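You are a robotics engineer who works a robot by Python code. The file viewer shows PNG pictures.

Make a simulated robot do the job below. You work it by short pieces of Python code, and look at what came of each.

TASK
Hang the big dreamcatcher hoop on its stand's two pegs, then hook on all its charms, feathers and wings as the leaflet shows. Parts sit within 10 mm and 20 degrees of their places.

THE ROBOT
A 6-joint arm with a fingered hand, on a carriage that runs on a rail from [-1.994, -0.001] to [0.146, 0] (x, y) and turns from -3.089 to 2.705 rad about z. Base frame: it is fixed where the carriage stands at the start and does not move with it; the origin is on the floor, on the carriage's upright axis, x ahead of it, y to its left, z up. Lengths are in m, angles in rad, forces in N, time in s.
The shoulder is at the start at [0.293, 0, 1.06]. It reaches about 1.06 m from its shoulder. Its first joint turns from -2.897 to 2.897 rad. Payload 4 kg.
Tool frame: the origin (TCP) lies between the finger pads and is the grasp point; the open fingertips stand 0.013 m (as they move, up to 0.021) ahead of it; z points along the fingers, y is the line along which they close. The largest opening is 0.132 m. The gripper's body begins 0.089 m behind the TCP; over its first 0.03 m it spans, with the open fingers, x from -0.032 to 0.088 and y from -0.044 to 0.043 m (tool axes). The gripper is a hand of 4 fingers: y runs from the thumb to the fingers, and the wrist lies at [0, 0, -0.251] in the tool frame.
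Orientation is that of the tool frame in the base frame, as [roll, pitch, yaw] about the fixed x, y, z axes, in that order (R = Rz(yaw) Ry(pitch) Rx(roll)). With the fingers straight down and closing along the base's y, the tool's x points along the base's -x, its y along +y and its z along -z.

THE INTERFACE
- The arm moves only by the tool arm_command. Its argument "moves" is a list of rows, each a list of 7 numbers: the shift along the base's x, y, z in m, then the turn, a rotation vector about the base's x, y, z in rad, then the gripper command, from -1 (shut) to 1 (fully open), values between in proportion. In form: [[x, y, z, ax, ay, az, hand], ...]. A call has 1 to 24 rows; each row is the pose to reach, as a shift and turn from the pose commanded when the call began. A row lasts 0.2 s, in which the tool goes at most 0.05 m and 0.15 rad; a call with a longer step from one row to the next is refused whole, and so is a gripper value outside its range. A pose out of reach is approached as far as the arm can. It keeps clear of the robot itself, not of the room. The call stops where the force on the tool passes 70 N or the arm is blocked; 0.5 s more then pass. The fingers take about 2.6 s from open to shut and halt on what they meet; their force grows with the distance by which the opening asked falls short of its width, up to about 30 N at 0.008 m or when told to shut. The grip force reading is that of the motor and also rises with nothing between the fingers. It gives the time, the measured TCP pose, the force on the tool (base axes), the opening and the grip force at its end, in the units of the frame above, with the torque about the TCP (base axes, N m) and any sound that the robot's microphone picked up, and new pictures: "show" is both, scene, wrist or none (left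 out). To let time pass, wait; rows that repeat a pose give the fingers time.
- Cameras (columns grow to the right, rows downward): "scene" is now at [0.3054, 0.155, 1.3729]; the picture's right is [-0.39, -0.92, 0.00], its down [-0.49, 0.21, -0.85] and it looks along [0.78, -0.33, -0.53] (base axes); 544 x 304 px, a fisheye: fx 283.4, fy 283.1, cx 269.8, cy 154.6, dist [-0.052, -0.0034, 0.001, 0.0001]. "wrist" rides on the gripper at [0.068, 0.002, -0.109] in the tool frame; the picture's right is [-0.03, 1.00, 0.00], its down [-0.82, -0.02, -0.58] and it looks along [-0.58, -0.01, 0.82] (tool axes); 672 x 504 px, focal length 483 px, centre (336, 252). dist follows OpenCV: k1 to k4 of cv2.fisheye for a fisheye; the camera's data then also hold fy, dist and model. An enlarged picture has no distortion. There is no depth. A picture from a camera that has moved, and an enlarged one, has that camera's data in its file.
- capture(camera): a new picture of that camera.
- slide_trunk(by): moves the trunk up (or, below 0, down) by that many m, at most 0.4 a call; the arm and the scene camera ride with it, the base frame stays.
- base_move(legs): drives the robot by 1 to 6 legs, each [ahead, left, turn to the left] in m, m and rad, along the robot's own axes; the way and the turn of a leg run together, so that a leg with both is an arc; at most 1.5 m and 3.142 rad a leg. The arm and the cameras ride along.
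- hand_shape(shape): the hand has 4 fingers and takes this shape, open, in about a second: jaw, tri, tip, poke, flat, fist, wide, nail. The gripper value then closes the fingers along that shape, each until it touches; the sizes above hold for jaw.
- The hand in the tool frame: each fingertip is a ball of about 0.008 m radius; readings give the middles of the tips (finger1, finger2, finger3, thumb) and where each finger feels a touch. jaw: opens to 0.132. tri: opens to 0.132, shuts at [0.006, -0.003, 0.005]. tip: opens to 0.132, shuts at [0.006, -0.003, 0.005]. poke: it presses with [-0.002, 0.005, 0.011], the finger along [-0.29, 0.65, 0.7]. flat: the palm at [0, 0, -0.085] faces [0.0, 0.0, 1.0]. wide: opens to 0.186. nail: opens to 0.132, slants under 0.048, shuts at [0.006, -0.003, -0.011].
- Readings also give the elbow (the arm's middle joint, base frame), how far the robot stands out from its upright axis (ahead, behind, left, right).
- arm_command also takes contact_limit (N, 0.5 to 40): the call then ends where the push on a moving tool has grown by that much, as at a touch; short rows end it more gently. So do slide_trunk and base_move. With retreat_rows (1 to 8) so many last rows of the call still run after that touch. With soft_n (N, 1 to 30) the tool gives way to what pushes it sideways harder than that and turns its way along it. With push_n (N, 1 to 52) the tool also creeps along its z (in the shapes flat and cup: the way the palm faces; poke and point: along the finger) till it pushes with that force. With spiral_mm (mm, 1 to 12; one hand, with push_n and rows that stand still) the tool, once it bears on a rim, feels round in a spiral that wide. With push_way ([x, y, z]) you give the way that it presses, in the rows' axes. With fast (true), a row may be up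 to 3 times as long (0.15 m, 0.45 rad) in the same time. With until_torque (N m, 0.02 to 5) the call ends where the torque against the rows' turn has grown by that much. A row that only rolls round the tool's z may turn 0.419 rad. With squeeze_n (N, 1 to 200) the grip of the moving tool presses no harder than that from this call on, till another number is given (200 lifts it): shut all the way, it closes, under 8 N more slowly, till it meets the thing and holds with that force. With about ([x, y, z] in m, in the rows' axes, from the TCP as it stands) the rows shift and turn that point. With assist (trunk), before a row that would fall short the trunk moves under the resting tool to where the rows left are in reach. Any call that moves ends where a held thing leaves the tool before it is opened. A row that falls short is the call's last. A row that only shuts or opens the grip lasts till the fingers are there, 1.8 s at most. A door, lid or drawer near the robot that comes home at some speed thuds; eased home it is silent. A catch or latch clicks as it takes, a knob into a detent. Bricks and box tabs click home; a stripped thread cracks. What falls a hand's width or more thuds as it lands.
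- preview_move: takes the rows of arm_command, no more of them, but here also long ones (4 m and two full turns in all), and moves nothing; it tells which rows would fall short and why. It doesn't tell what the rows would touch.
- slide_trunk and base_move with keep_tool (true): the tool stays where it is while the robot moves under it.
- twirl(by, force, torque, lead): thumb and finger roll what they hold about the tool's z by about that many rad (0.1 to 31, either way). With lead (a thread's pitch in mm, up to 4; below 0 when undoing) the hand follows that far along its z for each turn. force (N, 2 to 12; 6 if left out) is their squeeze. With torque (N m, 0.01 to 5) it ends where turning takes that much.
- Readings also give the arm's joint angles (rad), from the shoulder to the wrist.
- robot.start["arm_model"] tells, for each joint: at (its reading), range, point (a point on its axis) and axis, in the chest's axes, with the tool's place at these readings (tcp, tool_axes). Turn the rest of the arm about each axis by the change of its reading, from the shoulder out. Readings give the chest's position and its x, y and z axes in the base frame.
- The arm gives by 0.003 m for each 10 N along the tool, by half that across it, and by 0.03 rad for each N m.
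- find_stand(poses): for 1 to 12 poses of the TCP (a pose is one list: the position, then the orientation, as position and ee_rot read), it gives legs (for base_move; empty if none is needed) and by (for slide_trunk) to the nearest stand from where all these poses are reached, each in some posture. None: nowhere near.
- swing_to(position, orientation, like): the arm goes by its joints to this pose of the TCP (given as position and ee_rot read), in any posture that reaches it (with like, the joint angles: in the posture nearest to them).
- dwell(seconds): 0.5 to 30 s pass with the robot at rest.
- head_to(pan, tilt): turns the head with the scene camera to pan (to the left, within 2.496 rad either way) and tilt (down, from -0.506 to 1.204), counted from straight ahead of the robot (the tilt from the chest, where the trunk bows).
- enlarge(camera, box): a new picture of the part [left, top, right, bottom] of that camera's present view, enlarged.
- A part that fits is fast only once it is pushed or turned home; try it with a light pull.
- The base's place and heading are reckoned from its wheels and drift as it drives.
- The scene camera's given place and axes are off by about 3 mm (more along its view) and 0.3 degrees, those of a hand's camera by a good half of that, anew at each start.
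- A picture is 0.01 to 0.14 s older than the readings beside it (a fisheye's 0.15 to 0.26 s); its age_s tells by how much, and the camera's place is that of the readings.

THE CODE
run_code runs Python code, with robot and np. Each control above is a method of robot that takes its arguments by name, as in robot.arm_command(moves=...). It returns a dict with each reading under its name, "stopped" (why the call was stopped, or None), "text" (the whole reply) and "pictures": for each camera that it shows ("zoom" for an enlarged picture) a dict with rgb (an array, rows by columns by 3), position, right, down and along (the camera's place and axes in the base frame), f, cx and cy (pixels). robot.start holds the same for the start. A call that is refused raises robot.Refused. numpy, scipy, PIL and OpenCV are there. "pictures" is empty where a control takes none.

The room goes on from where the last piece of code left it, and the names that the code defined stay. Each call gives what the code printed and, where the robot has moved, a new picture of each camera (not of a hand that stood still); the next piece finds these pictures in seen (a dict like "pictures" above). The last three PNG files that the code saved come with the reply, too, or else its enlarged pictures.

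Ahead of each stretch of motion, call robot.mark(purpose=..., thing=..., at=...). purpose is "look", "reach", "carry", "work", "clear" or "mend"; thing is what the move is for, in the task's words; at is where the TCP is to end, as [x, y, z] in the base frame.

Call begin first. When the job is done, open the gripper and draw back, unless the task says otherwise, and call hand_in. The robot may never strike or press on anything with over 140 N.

Request:
begin()

```text
The code runs in /workdir/runs/start0.
t: 0.0
position: [0.5969, -0.181, 1.2183]
ee_rot: [-3.14, 0.001, -3.141]
contact_force: [-0.4, -0.1, -0.4]
moment: [0.01, -0.01, 0.03]
width: 0.1318
gripper_force: 0.1
shape: jaw
fingertips: [[0.0179, 0.0738, 0.0051], [-0.0181, 0.0748, 0.0053], [-0.0177, -0.0745, 0.0048], [0.0178, -0.0738, 0.0051]]
joint angles: [0.538, -0.152, 0.0, 1.869, 0.0, 1.424, -2.108]
elbow: [0.2714, 0.01, 1.484]
trunk travel left (down, up): [-0.375, 0.253]
robot x, y, heading: [0.0002, -0.0017, -0.002]
stands out: [0.65, 2.225, 0.244, 0.264]
chest position: [0.2935, 0.0006, 1.0599]
chest axes: [[1.0, 0.0, 0.0], [0.0, 1.0, 0.0], [0.0, 0.0, 1.0]]
head pan, tilt: [-0.401, 0.562]
at 0 s; pictures: scene, wrist
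```

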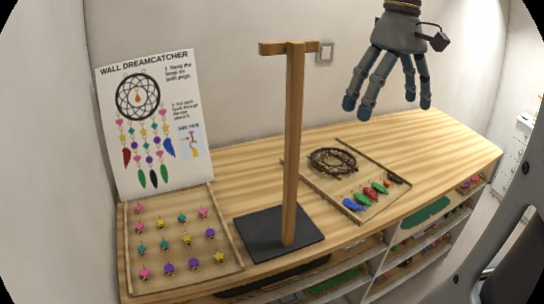

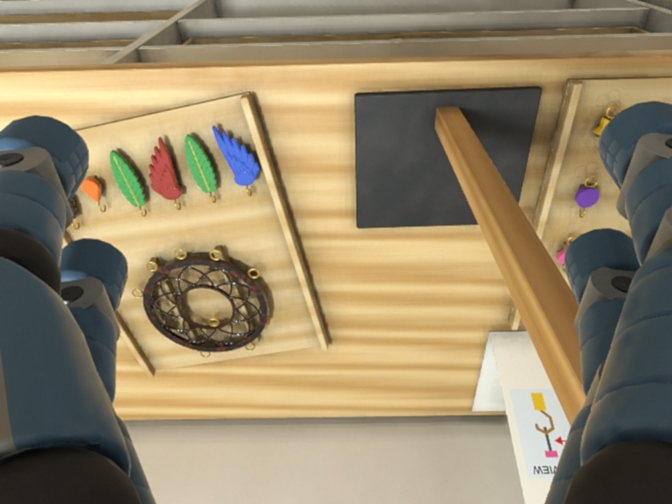

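```python
from PIL import Image
def save(p,name,scale=1):
    im=Image.fromarray(np.asarray(p['rgb']).astype('uint8'))
    if scale!=1: im=im.resize((int(im.width*scale),int(im.height*scale)),Image.LANCZOS)
    im.save(name)
print(robot.start.keys())
print(robot.start['arm_model'])
for k,v in robot.start['pictures'].items():
    print(k,{a:b for a,b in v.items() if a!='rgb'})
r=robot.enlarge(camera='scene',box=[90,40,220,200]); z=r['pictures']['zoom']; print({a:b for a,b in z.items() if a!='rgb'}, z['rgb'].shape); save(z,'a.png')
r=robot.enlarge(camera='scene',box=[110,180,250,304]); z=r['pictures']['zoom']; save(z,'b.png')
r=robot.enlarge(camera='scene',box=[290,130,420,230]); z=r['pictures']['zoom']; save(z,'c.png')
```

```text
dict_keys(['stopped', 'text', 't', 'position', 'ee_rot', 'contact_force', 'moment', 'width', 'gripper_force', 'shape', 'fingertips', 'joint angles', 'elbow', 'trunk travel left (down, up)', 'robot x, y, heading', 'stands out', 'chest position', 'chest axes', 'head pan, tilt', 'pictures', 'arm_model'])
{'at': [0.53721, -0.15097, 0.0, 1.86872, -0.00017, 1.42401, -2.10783], 'range': [[-2.86234, 2.86234], [-1.46608, 2.05949], [0.0, 0.0], [0.03491, 2.56563], [-2.86234, 2.86234], [-2.00713, 2.00713], [-3.00197, 3.00197]], 'point': [[0.0, 0.0, -0.1625], [0.0, 0.0, 0.0], [-0.0164, 0.0098, 0.1258], [-0.0208, 0.0124, 0.4252], [0.0865, -0.0515, 0.4472], [0.3038, -0.1809, 0.4098], [0.3038, -0.1809, 0.3398]], 'axis': [[0.0, 0.0, -1.0], [0.5117, 0.8592, 0.0], [0.0, 0.0, 0.0], [0.5117, 0.8592, 0.0], [0.8499, -0.5062, -0.1464], [0.5117, 0.8592, -0.0001], [-0.0001, 0.0, -1.0]], 'slides': [False, False, False, False, False, False, False], 'tcp': [0.3038, -0.1809, 0.1584], 'tool_axes': [[-1.0, 0.0, 0.0001], [0.0, 1.0, 0.0], [-0.0001, 0.0, -1.0]]}
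scene {'position': array([0.3054, 0.155 , 1.3729]), 'right': array([-0.3908, -0.9205,  0.    ]), 'down': array([-0.4903,  0.2082, -0.8463]), 'along': array([ 0.779 , -0.3308, -0.5327]), 'f': 283.4, 'cx': 269.8, 'cy': 154.6, 'fy': 283.1, 'dist': array([-0.052 , -0.0034,  0.001 ,  0.0001]), 'model': 'fisheye', 'age_s': 0.197}
wrist {'position': array([ 0.5286, -0.1794,  1.3272]), 'right': array([0.025 , 0.9997, 0.0013]), 'down': array([ 0.8161, -0.0212,  0.5774]), 'along': array([ 0.5773, -0.0135, -0.8164]), 'f': 483.0, 'cx': 336.0, 'cy': 252.0, 'age_s': 0.127}
{'position': array([0.3054, 0.155 , 1.3729]), 'right': array([-0.3908, -0.9205,  0.    ]), 'down': array([-0.4903,  0.2082, -0.8463]), 'along': array([ 0.779 , -0.3308, -0.5327]), 'f': 751.1, 'cx': 650.9, 'cy': 397.7, 'age_s': 0.197} (544, 544, 3)
at 0 s; pictures: a.png, b.png, c.png
```

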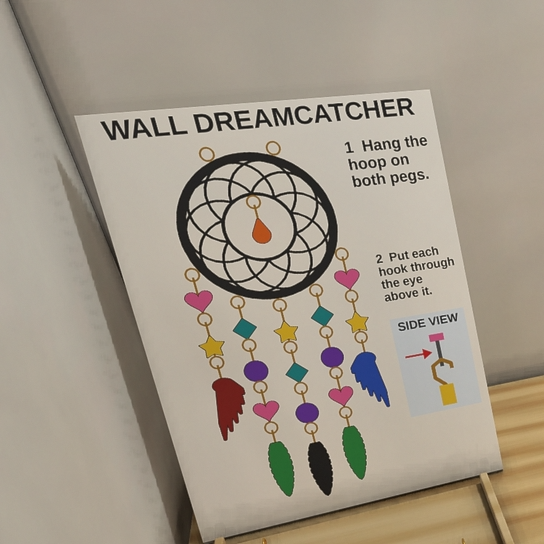

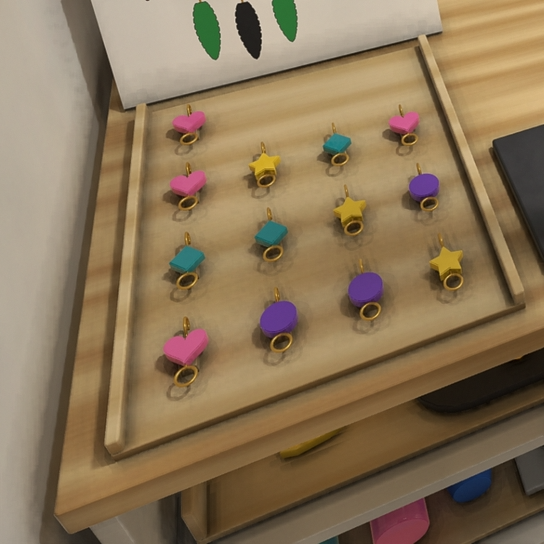

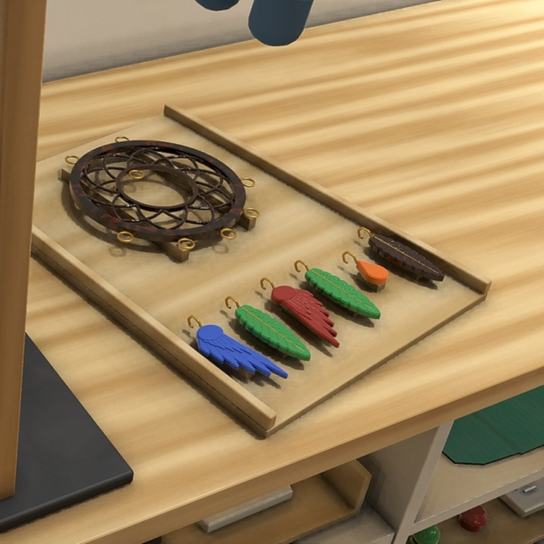

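```python
def Z(cam,box,name):
    r=robot.enlarge(camera=cam,box=box); z=r['pictures']['zoom']; save(z,name); return z
Z('scene',[110,105,180,192],'a.png')
Z('scene',[170,115,215,165],'b.png')
Z('scene',[250,25,340,85],'c.png')
```

```text
at 0 s; pictures: a.png, b.png, c.png
```

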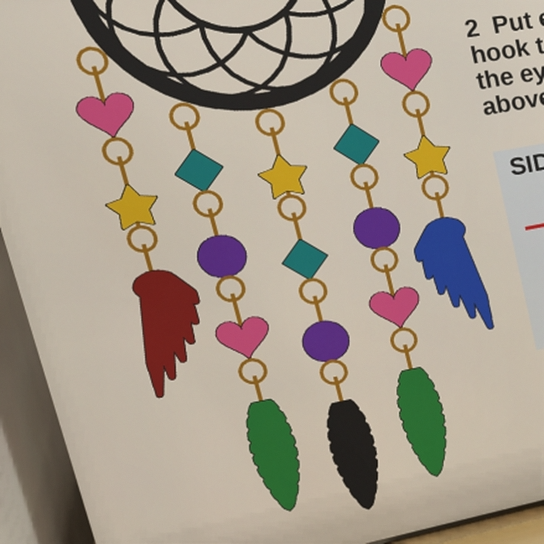

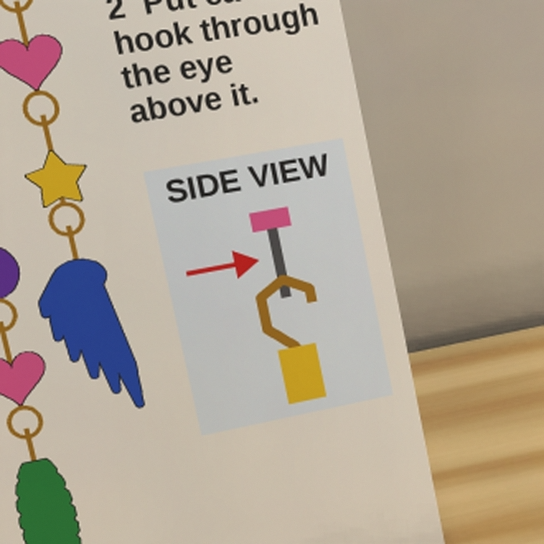

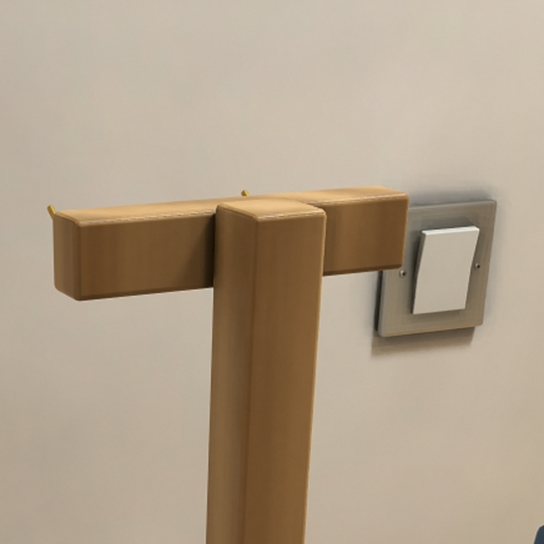

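```python
zh=Z('wrist',[120,225,290,375],'a.png')
zf=Z('wrist',[50,100,280,240],'b.png')
Z('wrist',[490,370,600,490],'c.png')
```

```text
at 0 s; pictures: a.png, b.png, c.png
```

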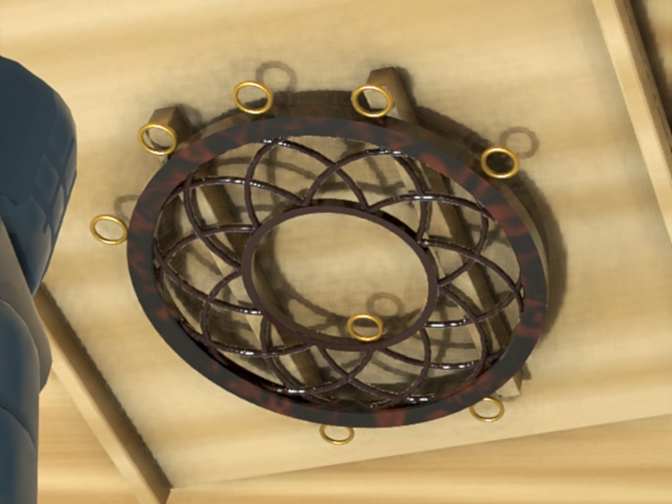

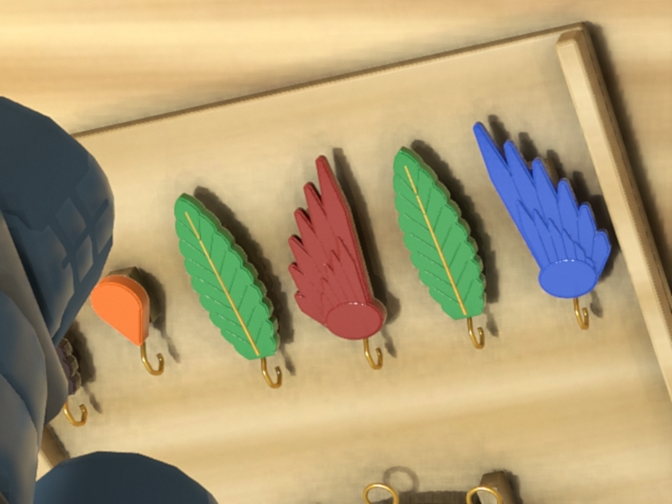

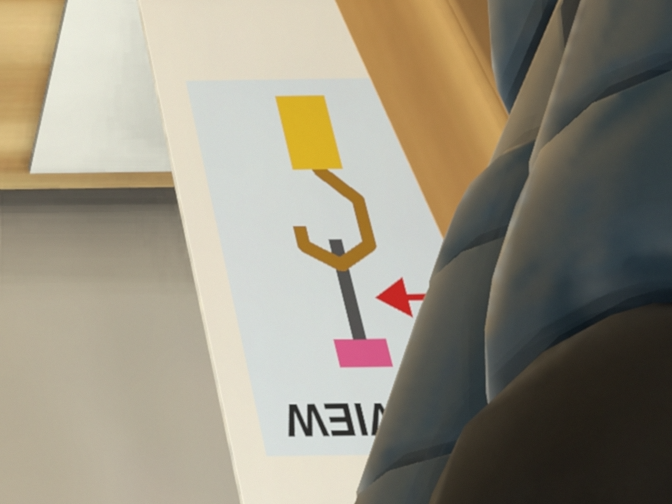

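```python
import cv2
from scipy.spatial.transform import Rotation as Rot
def ray(p,u,v):
    if p.get('model')=='fisheye':
        K=np.array([[p['f'],0,p['cx']],[0,p['fy'],p['cy']],[0,0,1.]])
        xd=(u-p['cx'])/p['f']; yd=(v-p['cy'])/p['fy']; td=np.hypot(xd,yd); k=p['dist']; t=td
        for i in range(30):
            t=td/(1+k[0]*t**2+k[1]*t**4+k[2]*t**6+k[3]*t**8)
        d=np.array([np.sin(t)*xd/max(td,1e-9),np.sin(t)*yd/max(td,1e-9),np.cos(t)])
    else:
        d=np.array([(u-p['cx'])/p['f'],(v-p['cy'])/p['f'],1.])
    w=d[0]*np.array(p['right'])+d[1]*np.array(p['down'])+d[2]*np.array(p['along'])
    return np.array(p['position'],float),w/np.linalg.norm(w)
def proj(p,X):
    d=np.array(X)-p['position']; c=np.array([d@p['right'],d@p['down'],d@p['along']])
    if p.get('model')=='fisheye':
        r=np.hypot(c[0],c[1]); t=np.arctan2(r,c[2]); k=p['dist']; td=t*(1+k[0]*t**2+k[1]*t**4+k[2]*t**6+k[3]*t**8)
        return np.array([p['cx']+p['f']*td*c[0]/r,p['cy']+p['fy']*td*c[1]/r])
    return np.array([p['cx']+p['f']*c[0]/c[2],p['cy']+p['f']*c[1]/c[2]])
def tri(*rays):
    A=np.zeros((3,3));b=np.zeros(3)
    for o,d in rays:
        M=np.eye(3)-np.outer(d,d);A+=M;b+=M@o
    X=np.linalg.solve(A,b)
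    return X,[float(np.linalg.norm(np.cross(X-o,d))) for o,d in rays]
def onz(p,u,v,z):
    o,d=ray(p,u,v); return o+d*(z-o[2])/d[2]
def onx(p,u,v,x):
    o,d=ray(p,u,v); return o+d*(x-o[0])/d[0]
np.set_printoptions(precision=4,suppress=True,linewidth=150)
S0=robot.start['pictures']['scene'];W0=robot.start['pictures']['wrist']
for n,s,w in [('plate near-right',(324,238),(356,95)),('plate far-right',(299,203),(358,227)),('plate near-left',(254,262),(541,88)),('post foot',(289,246),(448,120))]:
    print(n,tri(ray(S0,*s),ray(W0,*w)))
zc=Z('scene',[290,130,420,230],'c.png')
for n,s,w in [('top L',(71,160),(487,409)),('top R',(122,140),(336,434)),('inner',(136,174),(364,327)),('b1',(124,237),(500,162)),('b2',(185,244),(372,100)),('b3',(228,234),(253,97)),('b4',(251,213),(157,138)),('b5',(248,182),(108,229))]:
    print(n,tri(ray(zc,*s),ray(zh,*w)))
zs=Z('scene',[225,190,335,275],'a.png')
zw=Z('wrist',[340,60,620,270],'b.png')
```

```text
plate near-right (array([ 0.6886, -0.1612,  0.8166]), [0.0008887360006708914, 0.0008887360006708808])
plate far-right (array([ 0.8433, -0.1621,  0.8205]), [0.005833293664024797, 0.005833293664024665])
plate near-left (array([0.6867, 0.032 , 0.8187]), [0.0021773995804922805, 0.0021773995804923187])
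post foot (array([ 0.7117, -0.0651,  0.8155]), [0.0064260566908564765, 0.006426056690856336])
top L (array([ 1.0401, -0.3153,  0.838 ]), [0.0012713676794187875, 0.0012713676794190176])
top R (array([ 1.0499, -0.3816,  0.8412]), [0.000978187944952109, 0.000978187944952182])
inner (array([ 0.9876, -0.3585,  0.8413]), [0.0012321343772097723, 0.0012321343772100102])
b1 (array([ 0.9061, -0.2931,  0.8382]), [0.0010503333798789478, 0.0010503333798788344])
b2 (array([ 0.8747, -0.3366,  0.8395]), [0.0008013118750379389, 0.000801311875037768])
b3 (array([ 0.8705, -0.3796,  0.8413]), [0.00047365454190962113, 0.00047365454190959234])
b4 (array([ 0.8877, -0.4188,  0.8425]), [0.0007405374900293948, 0.0007405374900292896])
b5 (array([ 0.9294, -0.4476,  0.8447]), [0.0006372547525270122, 0.0006372547525268688])
at 0 s; pictures: c.png, a.png, b.png
```

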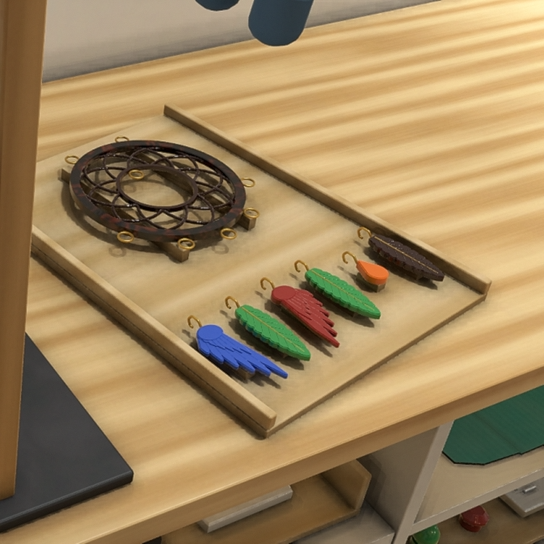

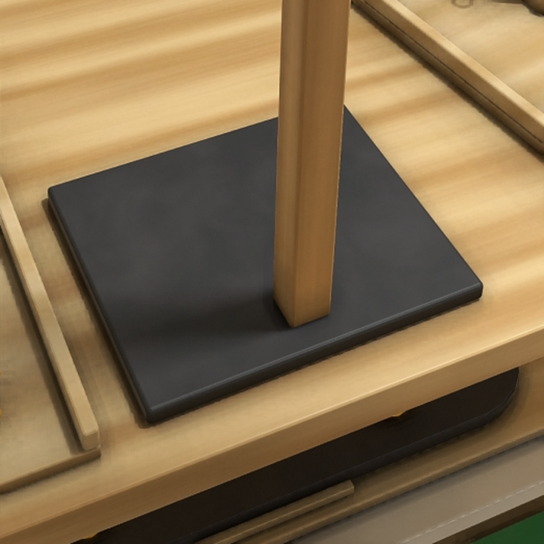

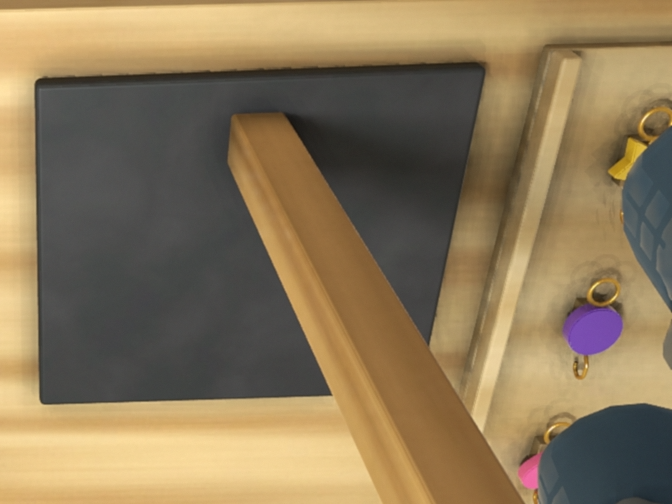

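```python
print('table far edge',onz(W0,300,418,0.805),onz(W0,120,421,0.805),' near edge',onz(W0,300,62,0.805))
zt=Z('scene',[250,25,340,85],'c.png')
print('post top',onx(zt,265,217,0.71),onx(zt,326,210,0.71),onx(zt,217,205,0.735))
print('bar',onx(zt,78,222,0.735),onx(zt,408,196,0.735),onx(zt,78,300,0.735))
for x in (0.77,0.78,0.79,0.8): print('peg',onx(zt,50,207,x),onx(zt,244,191,x))
zb=Z('scene',[110,180,250,304],'b.png')
ch={'h1':(189,122),'h2':(188,185),'d1':(187,260),'h3':(186,347),'s1':(264,164),'d2':(271,233),'c1':(278,317),'d3':(337,144),'s2':(350,209),'c2':(365,288),'h4':(404,122),'c3':(424,185),'s3':(447,262)}
for k,v in ch.items(): print(k,onz(zb,*v,0.83))
print('c3 tri',tri(ray(zb,424,185),ray(zw,594,330)))
print('tray corners',[onz(zb,*v,0.81) for v in [(112,456),(522,308),(424,45),(140,110)]])
print('table left corner',onz(zb,58,520,0.805),onz(zb,112,95,0.805))
print('leaflet bottom',onz(zb,124,108,0.805),onz(zb,442,31,0.805),onz(W0,488,333,0.805),onz(W0,473,410,0.805))
za=Z('scene',[90,40,220,200],'a.png')
for x in (1.02,1.06,1.1,1.14): print('leaf top',onx(za,75,116,x),onx(za,429,90,x))
print('hoop',[onz(zh,*v,0.845) for v in [(127,255),(548,295),(300,116),(380,427)]])
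```

```text
table far edge [ 1.2518 -0.2599  0.805 ] [ 1.2518 -0.5768  0.805 ]  near edge [ 0.6559 -0.2193  0.805 ]
post top [ 0.71   -0.0615  1.2966] [ 0.71   -0.0808  1.2972] [ 0.735  -0.0589  1.2962]
bar [ 0.735  -0.0154  1.2945] [ 0.735  -0.1238  1.2947] [ 0.735  -0.0151  1.2734]
peg [ 0.77   -0.0203  1.2929] [ 0.77   -0.0857  1.2935]
peg [ 0.78   -0.024   1.2912] [ 0.78   -0.0908  1.2918]
peg [ 0.79   -0.0278  1.2895] [ 0.79   -0.096   1.2901]
peg [ 0.8    -0.0316  1.2877] [ 0.8    -0.1012  1.2884]
h1 [0.9768 0.2976 0.83  ]
h2 [0.8923 0.2976 0.83  ]
d1 [0.8089 0.2975 0.83  ]
h3 [0.7296 0.2973 0.83  ]
s1 [0.8922 0.2348 0.83  ]
d2 [0.8102 0.2342 0.83  ]
c1 [0.7286 0.2347 0.83  ]
d3 [0.8918 0.1709 0.83  ]
s2 [0.8101 0.1709 0.83  ]
c2 [0.7281 0.1714 0.83  ]
h4 [0.8963 0.1079 0.83  ]
c3 [0.8116 0.1073 0.83  ]
s3 [0.7264 0.1078 0.83  ]
c3 tri (array([0.8092, 0.1074, 0.8319]), [0.0004513698609708578, 0.0004513698609709229])
tray corners [array([0.6812, 0.3467, 0.81  ]), array([0.6781, 0.0625, 0.81  ]), array([1.0313, 0.0612, 0.81  ]), array([1.0396, 0.3486, 0.81  ])]
table left corner [0.6554 0.3764 0.805 ] [1.0825 0.3786 0.805 ]
leaflet bottom [1.0558 0.3656 0.805 ] [1.0553 0.0355 0.805 ] [1.0529 0.0367 0.805 ] [1.2375 0.0397 0.805 ]
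leaf top [1.02  0.323 1.251] [1.02   0.061  1.2516]
leaf top [1.06   0.3325 1.2442] [1.06   0.0557 1.2448]
leaf top [1.1    0.3419 1.2374] [1.1    0.0504 1.238 ]
leaf top [1.14   0.3513 1.2306] [1.14   0.0452 1.2312]
hoop [array([ 0.9418, -0.4436,  0.845 ]), array([ 0.9671, -0.281 ,  0.845 ]), array([ 0.8764, -0.3628,  0.845 ]), array([ 1.0407, -0.3606,  0.845 ])]
at 0 s; pictures: c.png, b.png, a.png
```

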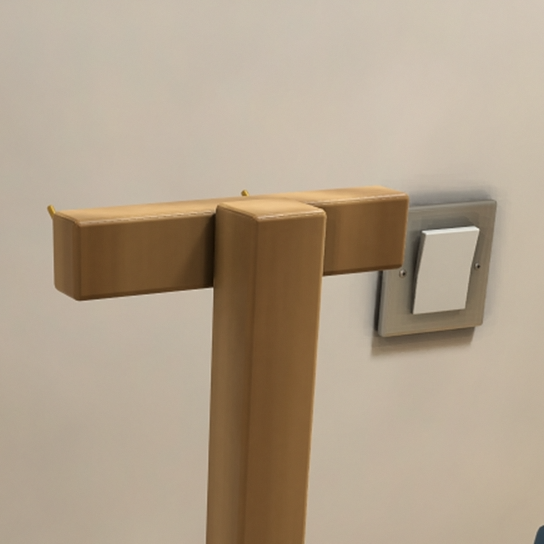

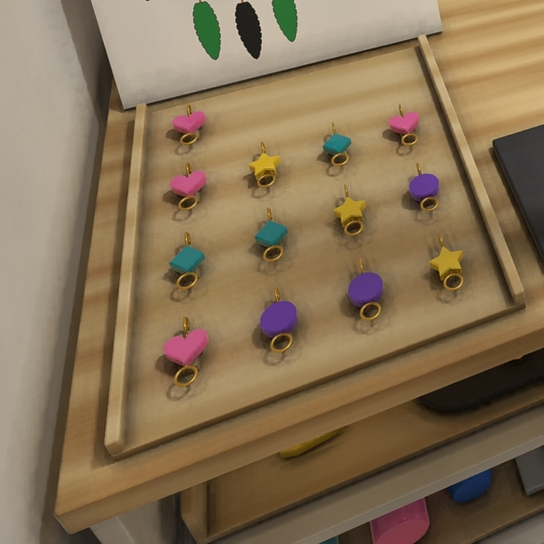

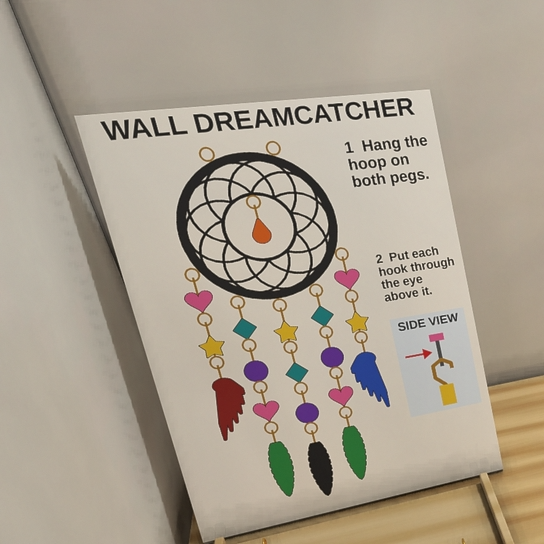

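```python
AM=robot.start['arm_model']
Q0=np.array(AM['at']);PT=np.array(AM['point']);AX=np.array(AM['axis']);RNG=np.array(AM['range'])
TCP0=np.array(AM['tcp']);RT0=np.array(AM['tool_axes']).T
def fk(q,chest):
    R=np.eye(3);t=np.zeros(3);pts=[]
    for i in range(7):
        pts.append(R@PT[i]+t+chest)
        if i==2: continue
        a=AX[i]/np.linalg.norm(AX[i]);Ri=Rot.from_rotvec(a*(q[i]-Q0[i])).as_matrix()
        t=R@(PT[i]-Ri@PT[i])+t;R=R@Ri
    return R@TCP0+t+chest,R@RT0,np.array(pts)
from scipy.optimize import least_squares
IDX=[0,1,3,4,5,6]
def ik(p,R,chest,q0=None):
    q0=np.array([0,0.9,0,1.4,0,1.0,0.]) if q0 is None else np.array(q0,float)
    def f(x):
        q=np.zeros(7);q[IDX]=x;pp,RR,_=fk(q,chest)
        return np.r_[pp-p,0.2*Rot.from_matrix(RR@R.T).as_rotvec()]
    s=least_squares(f,np.clip(q0[IDX],RNG[IDX,0]+1e-4,RNG[IDX,1]-1e-4),bounds=(RNG[IDX,0],RNG[IDX,1]))
    q=np.zeros(7);q[IDX]=s.x
    return q,np.linalg.norm(s.fun)
def toolR(u,n,beta):
    u=np.array(u,float);n=np.array(n,float)
    z=-n*np.cos(beta)-u*np.sin(beta);x=n*np.sin(beta)-u*np.cos(beta);y=np.cross(z,x)
    return np.c_[x,y,z]
def segd(a,b,P):
    t=np.clip((P-a)@(b-a)/((b-a)@(b-a)),0,1);return np.linalg.norm(P-(a+t[:,None]*(b-a)),axis=1).min()
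STAND=np.array([[x,y,1.297] for x in (0.71,0.735,0.755,0.79) for y in np.linspace(-0.124,-0.012,9)]+[[0.72,-0.068,z] for z in np.linspace(0.82,1.29,20)]+[[0.78,-0.065+0.083*np.cos(a),1.19+0.083*np.sin(a)] for a in np.linspace(0,6.28,24)])
def clear(q,chest):
    p,R,P=fk(q,chest);return segd(P[1],P[3],STAND),min(segd(P[3],P[4],STAND),segd(P[4],P[5],STAND))
CH=np.array([0.4395,0,1.313]);D=np.pi/180
for b in (0,10,20,30,45):
    for z in (1.19,1.13,1.07,0.98,0.93):
        q,e=ik(np.array([0.78,-0.065,z]),toolR([0,0,1],[1,0,0],b*D),CH,[0,0.9,0,1.4,0,1.5,1.5])
        print('hang',b,z,q,round(e,4),np.round(clear(q,CH),3))
for b in (20,35,45):
    for p in [(0.728,0.107),(0.892,0.107),(0.73,0.297),(0.977,0.297),(0.74,-0.31),(0.72,-0.52)]:
        q,e=ik(np.array([*p,0.83]),toolR([1,0,0],[0,0,1],b*D),CH,[0,1.3,0,1.4,0,1.0,-1.5])
        print('pick',b,p,q,round(e,4),np.round(clear(q,CH),3))
```

```text
hang 0 1.19 [ 0.1071  0.9903  0.      1.6622 -0.1258  2.0071  1.512 ] 0.0124 [0.141 0.162]
hang 0 1.13 [ 0.1095  1.1377  0.      1.5719 -0.1205  2.0001  1.5206] 0.0 [0.106 0.143]
hang 0 1.07 [ 0.1095  1.2639  0.      1.4902 -0.1182  1.9559  1.5263] 0.0 [0.073 0.117]
hang 0 0.98 [ 0.1095  1.4651  0.      1.3175 -0.1169  1.9276  1.5299] 0.0 [0.019 0.076]
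hang 0 0.93 [ 0.1095  1.5857  0.      1.1895 -0.1173  1.9349  1.529 ] 0.0 [0.011 0.077]
hang 10 1.19 [ 0.1102  0.9282  0.      1.6715 -0.1162  1.935   1.5102] 0.0 [0.155 0.171]
hang 10 1.13 [ 0.1102  1.0445  0.      1.6305 -0.1133  1.8602  1.5193] 0.0 [0.128 0.157]
hang 10 1.07 [ 0.1102  1.167   0.      1.5664 -0.1116  1.8021  1.526 ] 0.0 [0.098 0.136]
hang 10 0.98 [ 0.1102  1.3612  0.      1.4244 -0.1104  1.7502  1.5319] 0.0 [0.047 0.096]
hang 10 0.93 [ 0.1102  1.4756  0.      1.3183 -0.1102  1.7419  1.5329] 0.0 [0.016 0.075]
hang 20 1.19 [ 0.1123  0.8334  0.      1.728  -0.1084  1.7987  1.5078] 0.0 [0.176 0.178]
hang 20 1.13 [ 0.1123  0.9465  0.      1.703  -0.1067  1.7111  1.5174] 0.0 [0.151 0.162]
hang 20 1.07 [ 0.1123  1.0662  0.      1.6554 -0.1059  1.6393  1.5251] 0.0 [0.123 0.15 ]
hang 20 0.98 [ 0.1123  1.256   0.      1.5407 -0.1056  1.5647  1.533 ] 0.0 [0.075 0.117]
hang 20 0.93 [ 0.1123  1.3664  0.      1.453  -0.1056  1.5422  1.5354] 0.0 [0.046 0.094]
hang 30 1.19 [ 0.116   0.7343  0.      1.7975 -0.1008  1.6538  1.5043] 0.0 [0.195 0.181]
hang 30 1.13 [ 0.116   0.8452  0.      1.7873 -0.1005  1.5536  1.5145] 0.0 [0.173 0.162]
hang 30 1.07 [ 0.116   0.9637  0.      1.7548 -0.101   1.468   1.5231] 0.0 [0.147 0.148]
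hang 30 0.98 [ 0.116   1.1517  0.      1.6639 -0.1025  1.3715  1.5331] 0.0 [0.102 0.132]
hang 30 0.93 [ 0.116   1.2603  0.      1.591  -0.1033  1.3359  1.5368] 0.0 [0.074 0.113]
hang 45 1.19 [ 0.1249  0.5803  0.      1.9223 -0.0893  1.4211  1.4957] 0.0 [0.222 0.177]
hang 45 1.13 [ 0.1249  0.6908  0.      1.9316 -0.0916  1.3018  1.5068] 0.0 [0.203 0.151]
hang 45 1.07 [ 0.1249  0.8107  0.      1.9183 -0.0949  1.1956  1.5172] 0.0 [0.181 0.134]
hang 45 0.98 [ 0.1249  1.0022  0.      1.8563 -0.1008  1.0668  1.5312] 0.0 [0.139 0.123]
hang 45 0.93 [ 0.1249  1.1122  0.      1.8002 -0.1041  1.0131  1.5376] 0.0 [0.112 0.121]
pick 20 (0.728, 0.107) [-0.2782  1.164   0.      2.1256  0.4659  0.2107 -1.7655] 0.0 [0.127 0.107]
pick 20 (0.892, 0.107) [-0.196   1.2255  0.      1.6531  0.1166  0.6092 -1.482 ] 0.0 [0.103 0.15 ]
pick 20 (0.73, 0.297) [-0.6679  1.1803  0.      1.8754  0.5464  0.4198 -1.4398] 0.0 [0.192 0.273]
pick 20 (0.977, 0.297) [-0.4445  1.4235  0.      1.0466  0.176   0.9962 -1.2463] 0.0 [0.13  0.201]
pick 20 (0.74, -0.31) [ 0.6762  1.1882  0.      1.827  -0.5096  0.4544 -1.7514] 0.0 [0.121 0.155]
pick 20 (0.72, -0.52) [ 0.957   1.3254  0.      1.3171 -0.4221  0.7514 -2.181 ] 0.0 [0.159 0.236]
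pick 35 (0.728, 0.107) [-0.2423  1.2403  0.      1.9236  0.2502  0.5892 -1.5803] 0.0 [0.108 0.131]
pick 35 (0.892, 0.107) [-0.1773  1.3509  0.      1.3897  0.1199  1.0078 -1.4891] 0.0 [0.077 0.129]
pick 35 (0.73, 0.297) [-0.5993  1.2759  0.      1.6792  0.4827  0.7712 -1.42  ] 0.0 [0.173 0.266]
pick 35 (0.977, 0.297) [-0.4108  1.6811  0.      0.5244  0.2315  1.5086 -1.2426] 0.0 [0.124 0.158]
pick 35 (0.74, -0.31) [ 0.6089  1.2872  0.      1.627  -0.4718  0.8066 -1.7502] 0.0 [0.088 0.141]
pick 35 (0.72, -0.52) [ 0.8861  1.4523  0.      1.0885 -0.5278  1.0809 -2.09  ] 0.0 [0.133 0.207]
pick 45 (0.728, 0.107) [-0.2255  1.3154  0.      1.7784  0.2154  0.8321 -1.5562] 0.0 [0.092 0.139]
pick 45 (0.892, 0.107) [-0.1681  1.4605  0.      1.1875  0.1239  1.2741 -1.4877] 0.0 [0.061 0.111]
pick 45 (0.73, 0.297) [-0.5652  1.3607  0.      1.532   0.4659  1.0026 -1.4135] 0.0 [0.161 0.247]
pick 45 (0.977, 0.297) [-0.3914  1.8456  0.      0.2003  0.2851  1.7613 -1.2114] 0.0183 [0.113 0.14 ]
pick 45 (0.74, -0.31) [ 0.5752  1.3745  0.      1.4761 -0.4627  1.039  -1.7528] 0.0 [0.063 0.121]
pick 45 (0.72, -0.52) [ 0.8486  1.5697  0.      0.8863 -0.5802  1.3168 -2.0837] 0.0 [0.121 0.194]
at 0 s; pictures: none, as the robot has not moved
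```

```python
def brief(r):
    print({k:(np.round(r[k],4).tolist() if r[k] is not None and not isinstance(r[k],str) else r[k]) for k in ['stopped','t','position','ee_rot','contact_force','width','gripper_force'] if k in r})
robot.mark(purpose='reach',thing='hoop',at=[0.958,-0.362,0.85])
r=robot.slide_trunk(by=0.253);print(r['text'])
r=robot.head_to(pan=-0.45,tilt=0.9);print(r['text'])
S1=r['pictures']['scene'];W1=robot.capture(camera='wrist')['pictures']['wrist']
for X in [(0.79,-0.028,1.29),(0.79,-0.096,1.29)]: print(proj(S1,X),proj(W1,X))
def ZP(cam,p,X,h,name):
    c=proj(p,X);H,W=p['rgb'].shape[:2];hv=h*(H/W if cam=='wrist' else 1)
    b=[int(max(0,c[0]-h)),int(max(0,c[1]-hv)),int(min(W,c[0]+h)),int(min(H,c[1]+hv))]
    return Z(cam,b,name)
z1=ZP('scene',S1,(0.76,-0.065,1.29),45,'a.png')
z2=ZP('wrist',W1,(0.76,-0.065,1.29),110,'b.png')
```

```text
t: 3.7
position: [0.5978, -0.1807, 1.4706]
ee_rot: [-3.14, 0.001, -3.141]
contact_force: [0.6, -0.1, 1.2]
moment: [-0.02, 0.0, -0.03]
width: 0.1318
gripper_force: 0.0
shape: jaw
fingertips: [[0.0179, 0.0738, 0.0051], [-0.0181, 0.0748, 0.0053], [-0.0177, -0.0745, 0.0048], [0.0178, -0.0738, 0.0051]]
joint angles: [0.349, 0.264, 0.0, 1.379, 0.0, 1.499, -1.92]
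elbow: [0.2437, -0.0518, 1.7086]
trunk travel left (down, up): [-0.628, 0.0]
robot x, y, heading: [0.0003, -0.0017, -0.002]
stands out: [0.647, 2.225, 0.244, 0.264]
chest position: [0.1029, 0.0007, 1.309]
chest axes: [[1.0, 0.0, 0.0001], [0.0, 1.0, 0.0], [-0.0001, 0.0, 1.0]]
head pan, tilt: [-0.401, 0.562]
t: 4.9
position: [0.5975, -0.181, 1.4706]
ee_rot: [-3.14, 0.001, -3.141]
contact_force: [0.5, 0.2, 0.6]
moment: [-0.03, -0.01, 0.01]
width: 0.1318
gripper_force: 0.0
shape: jaw
fingertips: [[0.0179, 0.0738, 0.0051], [-0.0181, 0.0748, 0.0053], [-0.0177, -0.0745, 0.0048], [0.0178, -0.0738, 0.0051]]
joint angles: [0.351, 0.264, 0.0, 1.381, 0.0, 1.499, -1.922]
elbow: [0.2437, -0.0518, 1.7086]
trunk travel left (down, up): [-0.628, 0.0]
robot x, y, heading: [0.0002, -0.0017, -0.002]
stands out: [0.647, 2.225, 0.246, 0.264]
chest position: [0.103, 0.0007, 1.309]
chest axes: [[1.0, 0.0, 0.0], [0.0, 1.0, 0.0], [0.0, 0.0, 1.0]]
head pan, tilt: [-0.45, 0.901]
[219.6764  18.9305] [533.8037 306.5284]
[243.3833  13.7325] [448.3019 308.151 ]
at 5 s; pictures: scene, wrist, a.png, b.png
```

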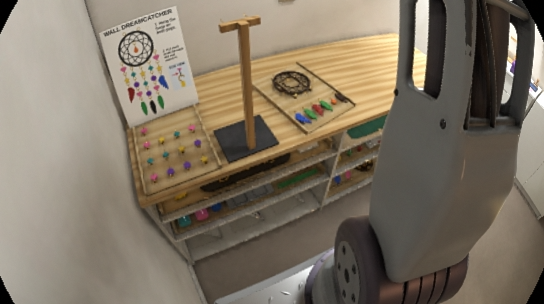

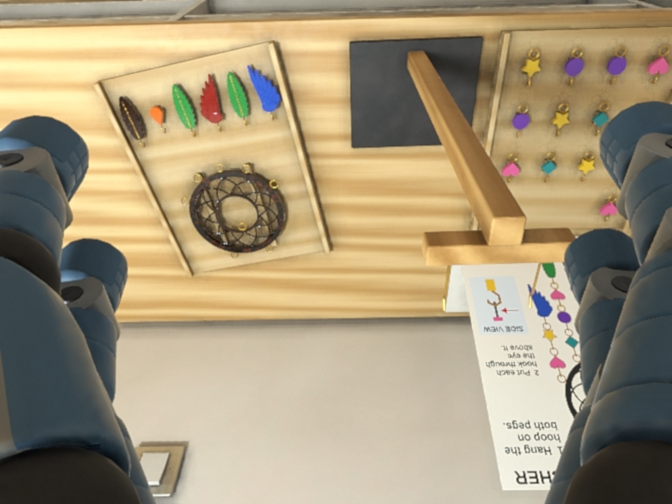

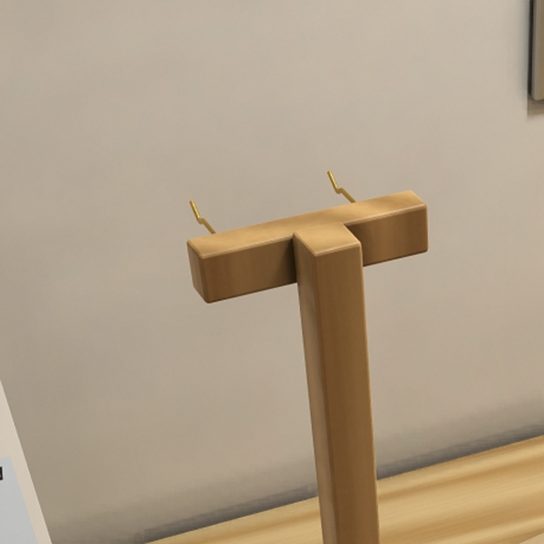

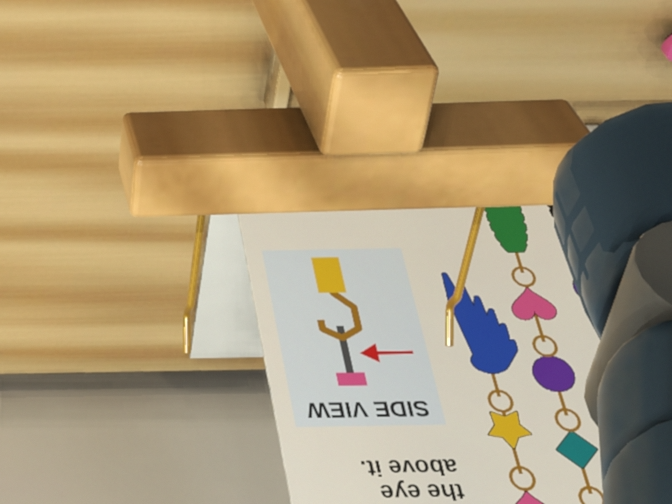

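```python
print('pegs tip L',tri(ray(zt,49,206),ray(z1,191,202),ray(z2,450,344)))
print('pegs tip R',tri(ray(zt,244,191),ray(z1,330,172),ray(z2,187,351)))
print('knee L',tri(ray(z1,199,220),ray(z2,452,304)),'knee R',tri(ray(z1,337,190),ray(z2,188,310)))
print('post corners',tri(ray(zt,262,217),ray(z1,315,253),ray(z2,436,68)),tri(ray(zt,325,210),ray(z1,360,244),ray(z2,335,69)))
print('bar R',tri(ray(zt,407,195),ray(z1,426,206),ray(z2,137,157)))
print({a:b for a,b in S1.items() if a!='rgb'})
print('left wall/floor',[onz(S1,*v,0.0) for v in [(193,262),(205,300)]])
Z('scene',[300,0,544,304],'a.png')
r=robot.find_stand(poses=[[0.78,-0.065,0.93,*Rot.from_matrix(toolR([0,0,1],[1,0,0],45*D)).as_euler('xyz')]]);print(r['text'])
```

```text
pegs tip L (array([ 0.7929, -0.0293,  1.2891]), [0.0006441727383206397, 0.0006128870709651172, 0.0009380262909778093])
pegs tip R (array([ 0.7931, -0.0985,  1.2896]), [0.0008116962158329429, 0.0008010228843588173, 0.0007577085567824351])
knee L (array([ 0.7824, -0.0296,  1.2852]), [0.0008829196414212018, 0.0008829196414211434]) knee R (array([ 0.7822, -0.0984,  1.2858]), [0.0008889698431260614, 0.0008889698431260778])
post corners (array([ 0.7009, -0.0554,  1.2991]), [0.0006954999333324218, 0.0006943641010419574, 0.00018577901214046166]) (array([ 0.7018, -0.0765,  1.2985]), [0.0007189512655327494, 0.0004455068343928817, 0.0010122678517252282])
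bar R (array([ 0.7257, -0.1184,  1.2967]), [0.000857451860018384, 0.0007269338476613217, 0.0008618760303531343])
{'position': array([0.1003, 0.1572, 1.5951]), 'right': array([-0.4349, -0.9005,  0.    ]), 'down': array([-0.7061,  0.3411, -0.6205]), 'along': array([ 0.5588, -0.2699, -0.7842]), 'f': 283.4, 'cx': 269.8, 'cy': 154.6, 'fy': 283.1, 'dist': array([-0.052 , -0.0034,  0.001 ,  0.0001]), 'model': 'fisheye', 'age_s': 0.204}
left wall/floor [array([0.7045, 0.3696, 0.    ]), array([0.4574, 0.3885, 0.    ])]
legs: [[0.0745, 0.0, 0.0]]
by: -0.2
at 5 s; pictures: scene, wrist, a.png
```

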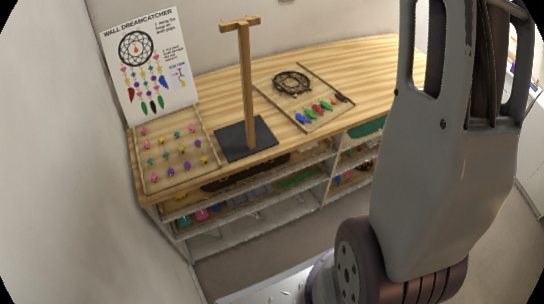

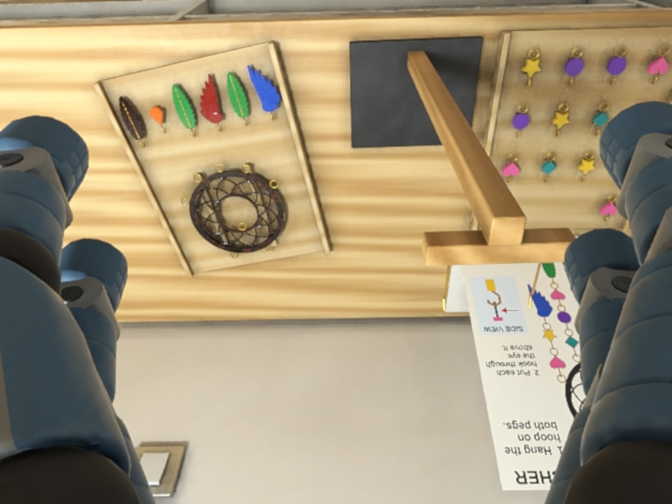

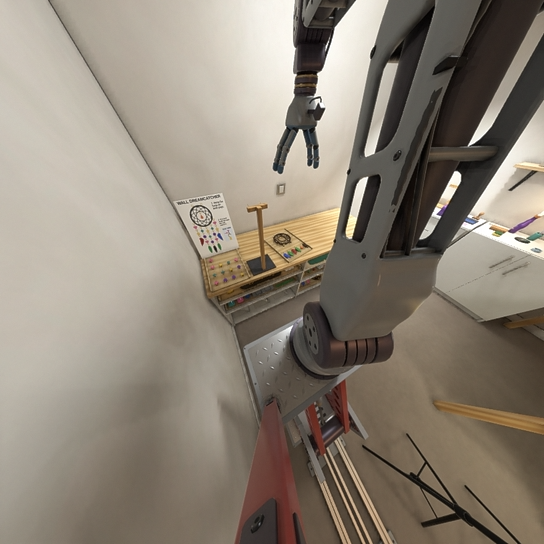

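```python
def ony(p,u,v,y):
    o,d=ray(p,u,v); return o+d*(y-o[1])/d[1]
print('peg L',[ony(z2,*v,-0.0300) for v in [(482,210),(467,256),(452,304)]],[ony(z1,*v,-0.0292) for v in [(214,233),(199,220),(191,202)]])
print('peg R',[ony(z1,*v,-0.0980) for v in [(355,202),(343,189),(337,190),(330,172)]])
def chest_r(z,L=0.6):
    a=np.array([0.103,1.309]);b=np.array([0.2935,1.06]);m=(a+b)/2;d=b-a;h=np.sqrt(L*L-d@d/4);n=np.array([d[1],-d[0]])/np.linalg.norm(d);c=m+n*h
    return c[0]+np.sqrt(L*L-(z-c[1])**2)
print([round(chest_r(z),3) for z in (0.7,0.8,0.9,1.0,1.06,1.15,1.2,1.25,1.309)])
# closed-form arm geometry (elbow up)
L1=np.linalg.norm(PT[3]);L2=np.linalg.norm(PT[5]-PT[3]);
fax=AX[4]/np.linalg.norm(AX[4]);ew=(PT[5]-PT[3])/L2;DEL=np.arccos(fax@ew);LF=np.linalg.norm(PT[5]-PT[4]);print(L1,L2,DEL/D,LF)
def armpts(S,W):
    d=W-S;hd=np.hypot(d[0],d[1]);e=np.array([d[0]/hd,d[1]/hd,0]);dist=np.linalg.norm(d)
    if dist>L1+L2-0.004: return None
    el=np.arctan2(d[2],hd);a=np.arccos((L1*L1+dist*dist-L2*L2)/(2*L1*dist))
    E=S+L1*(e*np.cos(el+a)+np.array([0,0,np.sin(el+a)]))
    w=W-E;ph=np.arctan2(w[2],w@e)-DEL;f=e*np.cos(ph)+np.array([0,0,np.sin(ph)])
    return E,W-f*LF,f
YC=-0.064;XH=0.775
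OB=np.array([[x,y,z] for x in (0.724,0.746) for z in (1.298,1.275) for y in np.linspace(-0.119,-0.009,7)]+[[0.793,y,1.29] for y in (-0.029,-0.099)]+[[x,y,z] for x in (0.70,0.724) for y in (-0.053,-0.077) for z in np.linspace(0.82,1.298,14)]+[[XH,YC+0.085*np.cos(a),1.19+0.085*np.sin(a)] for a in np.linspace(0,6.28,20)]+[[XH,YC+s*0.092,z] for s in (-1,1) for z in np.linspace(0.95,1.15,6)]+[[XH,YC+s*0.055,z] for s in (-1,1) for z in np.linspace(0.86,1.0,4)])
def score(S,tcp,t):
    W=tcp-0.2514*t;a=armpts(S,W)
    if a is None: return -1
    E,F,f=a
    if f@t<np.cos(1.97): return -1
    return min(segd(S,E,OB)-0.06,segd(E,E+1e-4,OB)-0.07,segd(F,W,OB)-0.05)
def tdir(beta,yaw): return -np.array([np.cos(beta)*np.cos(yaw),np.cos(beta)*np.sin(yaw),np.sin(beta)])
targets={'hoop':(0,1.19),'outL1':(0.078,1.115),'mid1':(0,1.07),'mid3':(0,0.975),'midF':(0,0.925),'L2F':(0.041,0.935),'R2F':(-0.041,0.935),'wingL':(0.078,1.02),'wingR':(-0.078,1.02)}
for th in (0.5,0.3,0,-0.5,-0.9):
  for zc_ in (0.95,1.06,1.15,1.22,1.309):
    rr=chest_r(zc_);S=np.array([0.146+rr*np.cos(th),rr*np.sin(th),zc_]);s=''
    for k,(dy,z) in targets.items():
        best=max((score(S,np.array([XH,YC+dy,z]),tdir(b*D,y*D)),b,y) for b in ((0,10,20,30) if k=='hoop' else (20,30,40,50)) for y in ((0,) if k=='hoop' else (-35,-20,0,20,35)))
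        s+=' %s %.3f(%d,%d)'%(k,*best)
    print(th,zc_,s)
```

```text
peg L [array([ 0.75  , -0.03  ,  1.2865]), array([ 0.7654, -0.03  ,  1.2854]), array([ 0.7822, -0.03  ,  1.2844])] [array([ 0.7611, -0.0292,  1.2888]), array([ 0.7832, -0.0292,  1.2856]), array([ 0.7925, -0.0292,  1.29  ])]
peg R [array([ 0.7603, -0.098 ,  1.2896]), array([ 0.7748, -0.098 ,  1.2898]), array([ 0.7829, -0.098 ,  1.2862]), array([ 0.7906, -0.098 ,  1.2914])]
[np.float64(0.323), np.float64(0.337), np.float64(0.334), np.float64(0.314), np.float64(0.293), np.float64(0.247), np.float64(0.213), np.float64(0.169), np.float64(0.103)]
0.42588899962314125 0.37811005011768734 6.084115139946109 0.25566073222143443
0.5 0.95  hoop -1.000(30,0) outL1 0.099(40,35) mid1 0.046(20,35) mid3 0.036(20,35) midF 0.035(20,35) L2F 0.062(20,35) R2F 0.011(20,35) wingL 0.090(20,35) wingR -0.005(20,35)
0.5 1.06  hoop -1.000(30,0) outL1 0.115(30,35) mid1 0.063(20,35) mid3 0.048(20,35) midF 0.039(20,35) L2F 0.065(20,35) R2F 0.017(20,35) wingL 0.102(20,35) wingR 0.014(20,35)
0.5 1.15  hoop -1.000(30,0) outL1 0.125(20,35) mid1 0.070(20,35) mid3 0.049(30,35) midF 0.039(30,35) L2F 0.066(30,35) R2F 0.021(30,35) wingL 0.104(30,35) wingR 0.011(20,35)
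0.5 1.22  hoop -1.000(30,0) outL1 0.124(30,35) mid1 0.066(20,35) mid3 0.043(30,35) midF 0.027(30,35) L2F 0.054(30,35) R2F 0.011(30,35) wingL 0.101(30,35) wingR 0.022(50,-35)
0.5 1.309  hoop -1.000(30,0) outL1 0.109(40,35) mid1 0.043(40,35) mid3 0.015(40,35) midF -0.002(40,35) L2F 0.027(40,35) R2F -0.022(50,35) wingL 0.079(40,35) wingR 0.021(50,-35)
0.3 0.95  hoop -1.000(30,0) outL1 0.074(50,35) mid1 0.034(30,35) mid3 0.023(20,35) midF 0.024(20,35) L2F 0.045(20,35) R2F 0.001(20,35) wingL 0.070(30,35) wingR -0.014(20,35)
0.3 1.06  hoop -1.000(30,0) outL1 0.103(30,35) mid1 0.057(20,35) mid3 0.040(30,35) midF 0.030(30,35) L2F 0.052(30,35) R2F 0.015(30,35) wingL 0.092(30,35) wingR 0.005(20,35)
0.3 1.15  hoop -1.000(30,0) outL1 0.118(30,35) mid1 0.065(20,35) mid3 0.050(30,35) midF 0.034(40,35) L2F 0.057(40,35) R2F 0.016(30,35) wingL 0.099(30,35) wingR 0.027(50,-35)
0.3 1.22  hoop -1.000(30,0) outL1 0.121(30,35) mid1 0.063(20,35) mid3 0.045(30,35) midF 0.030(40,35) L2F 0.054(40,35) R2F 0.012(30,35) wingL 0.101(30,35) wingR 0.038(50,-35)
0.3 1.309  hoop -1.000(30,0) outL1 0.108(40,35) mid1 0.043(30,35) mid3 0.015(40,35) midF -0.002(40,35) L2F 0.027(40,35) R2F -0.017(40,35) wingL 0.077(40,35) wingR 0.031(50,-35)
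0 0.95  hoop -1.000(30,0) outL1 0.044(50,35) mid1 -0.006(40,35) mid3 -0.006(30,35) midF -0.015(30,35) L2F 0.004(40,35) R2F -0.028(30,35) wingL 0.039(30,35) wingR -0.019(40,-35)
0 1.06  hoop -1.000(30,0) outL1 0.081(30,35) mid1 0.039(20,35) mid3 0.018(30,35) midF 0.016(40,35) L2F 0.031(40,35) R2F -0.006(40,-35) wingL 0.061(40,35) wingR 0.025(40,-35)
0 1.15  hoop -1.000(30,0) outL1 0.105(30,35) mid1 0.053(20,35) mid3 0.031(30,35) midF 0.026(40,35) L2F 0.043(40,35) R2F 0.013(50,-35) wingL 0.082(40,35) wingR 0.050(40,-35)
0 1.22  hoop -1.000(30,0) outL1 0.112(40,35) mid1 0.054(20,35) mid3 0.037(30,35) midF 0.024(40,35) L2F 0.049(40,35) R2F 0.023(40,-35) wingL 0.087(40,35) wingR 0.055(40,-35)
0 1.309  hoop -1.000(30,0) outL1 0.105(50,35) mid1 0.041(40,35) mid3 0.012(40,35) midF -0.005(40,35) L2F 0.023(40,35) R2F -0.009(50,-35) wingL 0.071(40,35) wingR 0.041(50,-35)
-0.5 0.95  hoop -1.000(30,0) outL1 0.002(50,-20) mid1 0.002(40,-35) mid3 -0.000(20,-35) midF -0.007(20,-35) L2F -0.022(20,-35) R2F 0.017(30,-35) wingL -0.032(50,35) wingR 0.049(30,-35)
-0.5 1.06  hoop -1.000(30,0) outL1 0.049(50,35) mid1 0.032(20,-35) mid3 0.022(30,-35) midF 0.008(40,-35) L2F -0.005(40,35) R2F 0.029(40,-35) wingL 0.013(40,35) wingR 0.063(30,-35)
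-0.5 1.15  hoop -1.000(30,0) outL1 0.077(50,35) mid1 0.043(20,-35) mid3 0.029(30,-35) midF 0.017(40,-35) L2F 0.017(40,35) R2F 0.039(40,-35) wingL 0.043(40,35) wingR 0.072(40,-35)
-0.5 1.22  hoop -1.000(30,0) outL1 0.090(50,35) mid1 0.041(30,-35) mid3 0.022(30,-35) midF 0.011(40,-35) L2F 0.021(40,35) R2F 0.034(40,-35) wingL 0.056(40,35) wingR 0.072(40,-35)
-0.5 1.309  hoop -1.000(30,0) outL1 0.095(50,35) mid1 0.031(50,0) mid3 -0.003(50,35) midF -0.020(50,35) L2F 0.007(50,35) R2F -0.000(50,-35) wingL 0.056(50,35) wingR 0.049(50,-35)
-0.9 0.95  hoop -1.000(30,0) outL1 -0.015(50,-35) mid1 0.026(40,-35) mid3 0.019(20,-35) midF 0.016(20,-35) L2F -0.008(40,0) R2F 0.044(20,-35) wingL -0.029(20,-35) wingR 0.066(40,-35)
-0.9 1.06  hoop -1.000(30,0) outL1 0.017(50,-20) mid1 0.038(30,-35) mid3 0.021(20,-35) midF 0.016(20,-35) L2F -0.010(20,-35) R2F 0.044(20,-35) wingL -0.015(20,-35) wingR 0.080(20,-35)
-0.9 1.15  hoop -1.000(30,0) outL1 0.047(50,35) mid1 0.040(30,-35) mid3 0.019(30,-35) midF 0.011(20,-35) L2F -0.011(20,-35) R2F 0.037(30,-35) wingL 0.004(50,35) wingR 0.080(30,-35)
-0.9 1.22  hoop -1.000(30,0) outL1 0.067(50,35) mid1 0.037(40,-35) mid3 0.013(30,-35) midF -0.002(40,-35) L2F -0.017(40,35) R2F 0.026(40,-35) wingL 0.024(50,35) wingR 0.073(30,-35)
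-0.9 1.309  hoop -1.000(30,0) outL1 0.082(50,35) mid1 0.023(50,-35) mid3 -0.015(50,-35) midF -0.017(40,0) L2F -0.007(50,35) R2F -0.002(50,-35) wingL 0.039(50,35) wingR 0.047(50,-35)
at 5 s; pictures: none, as the robot has not moved
```

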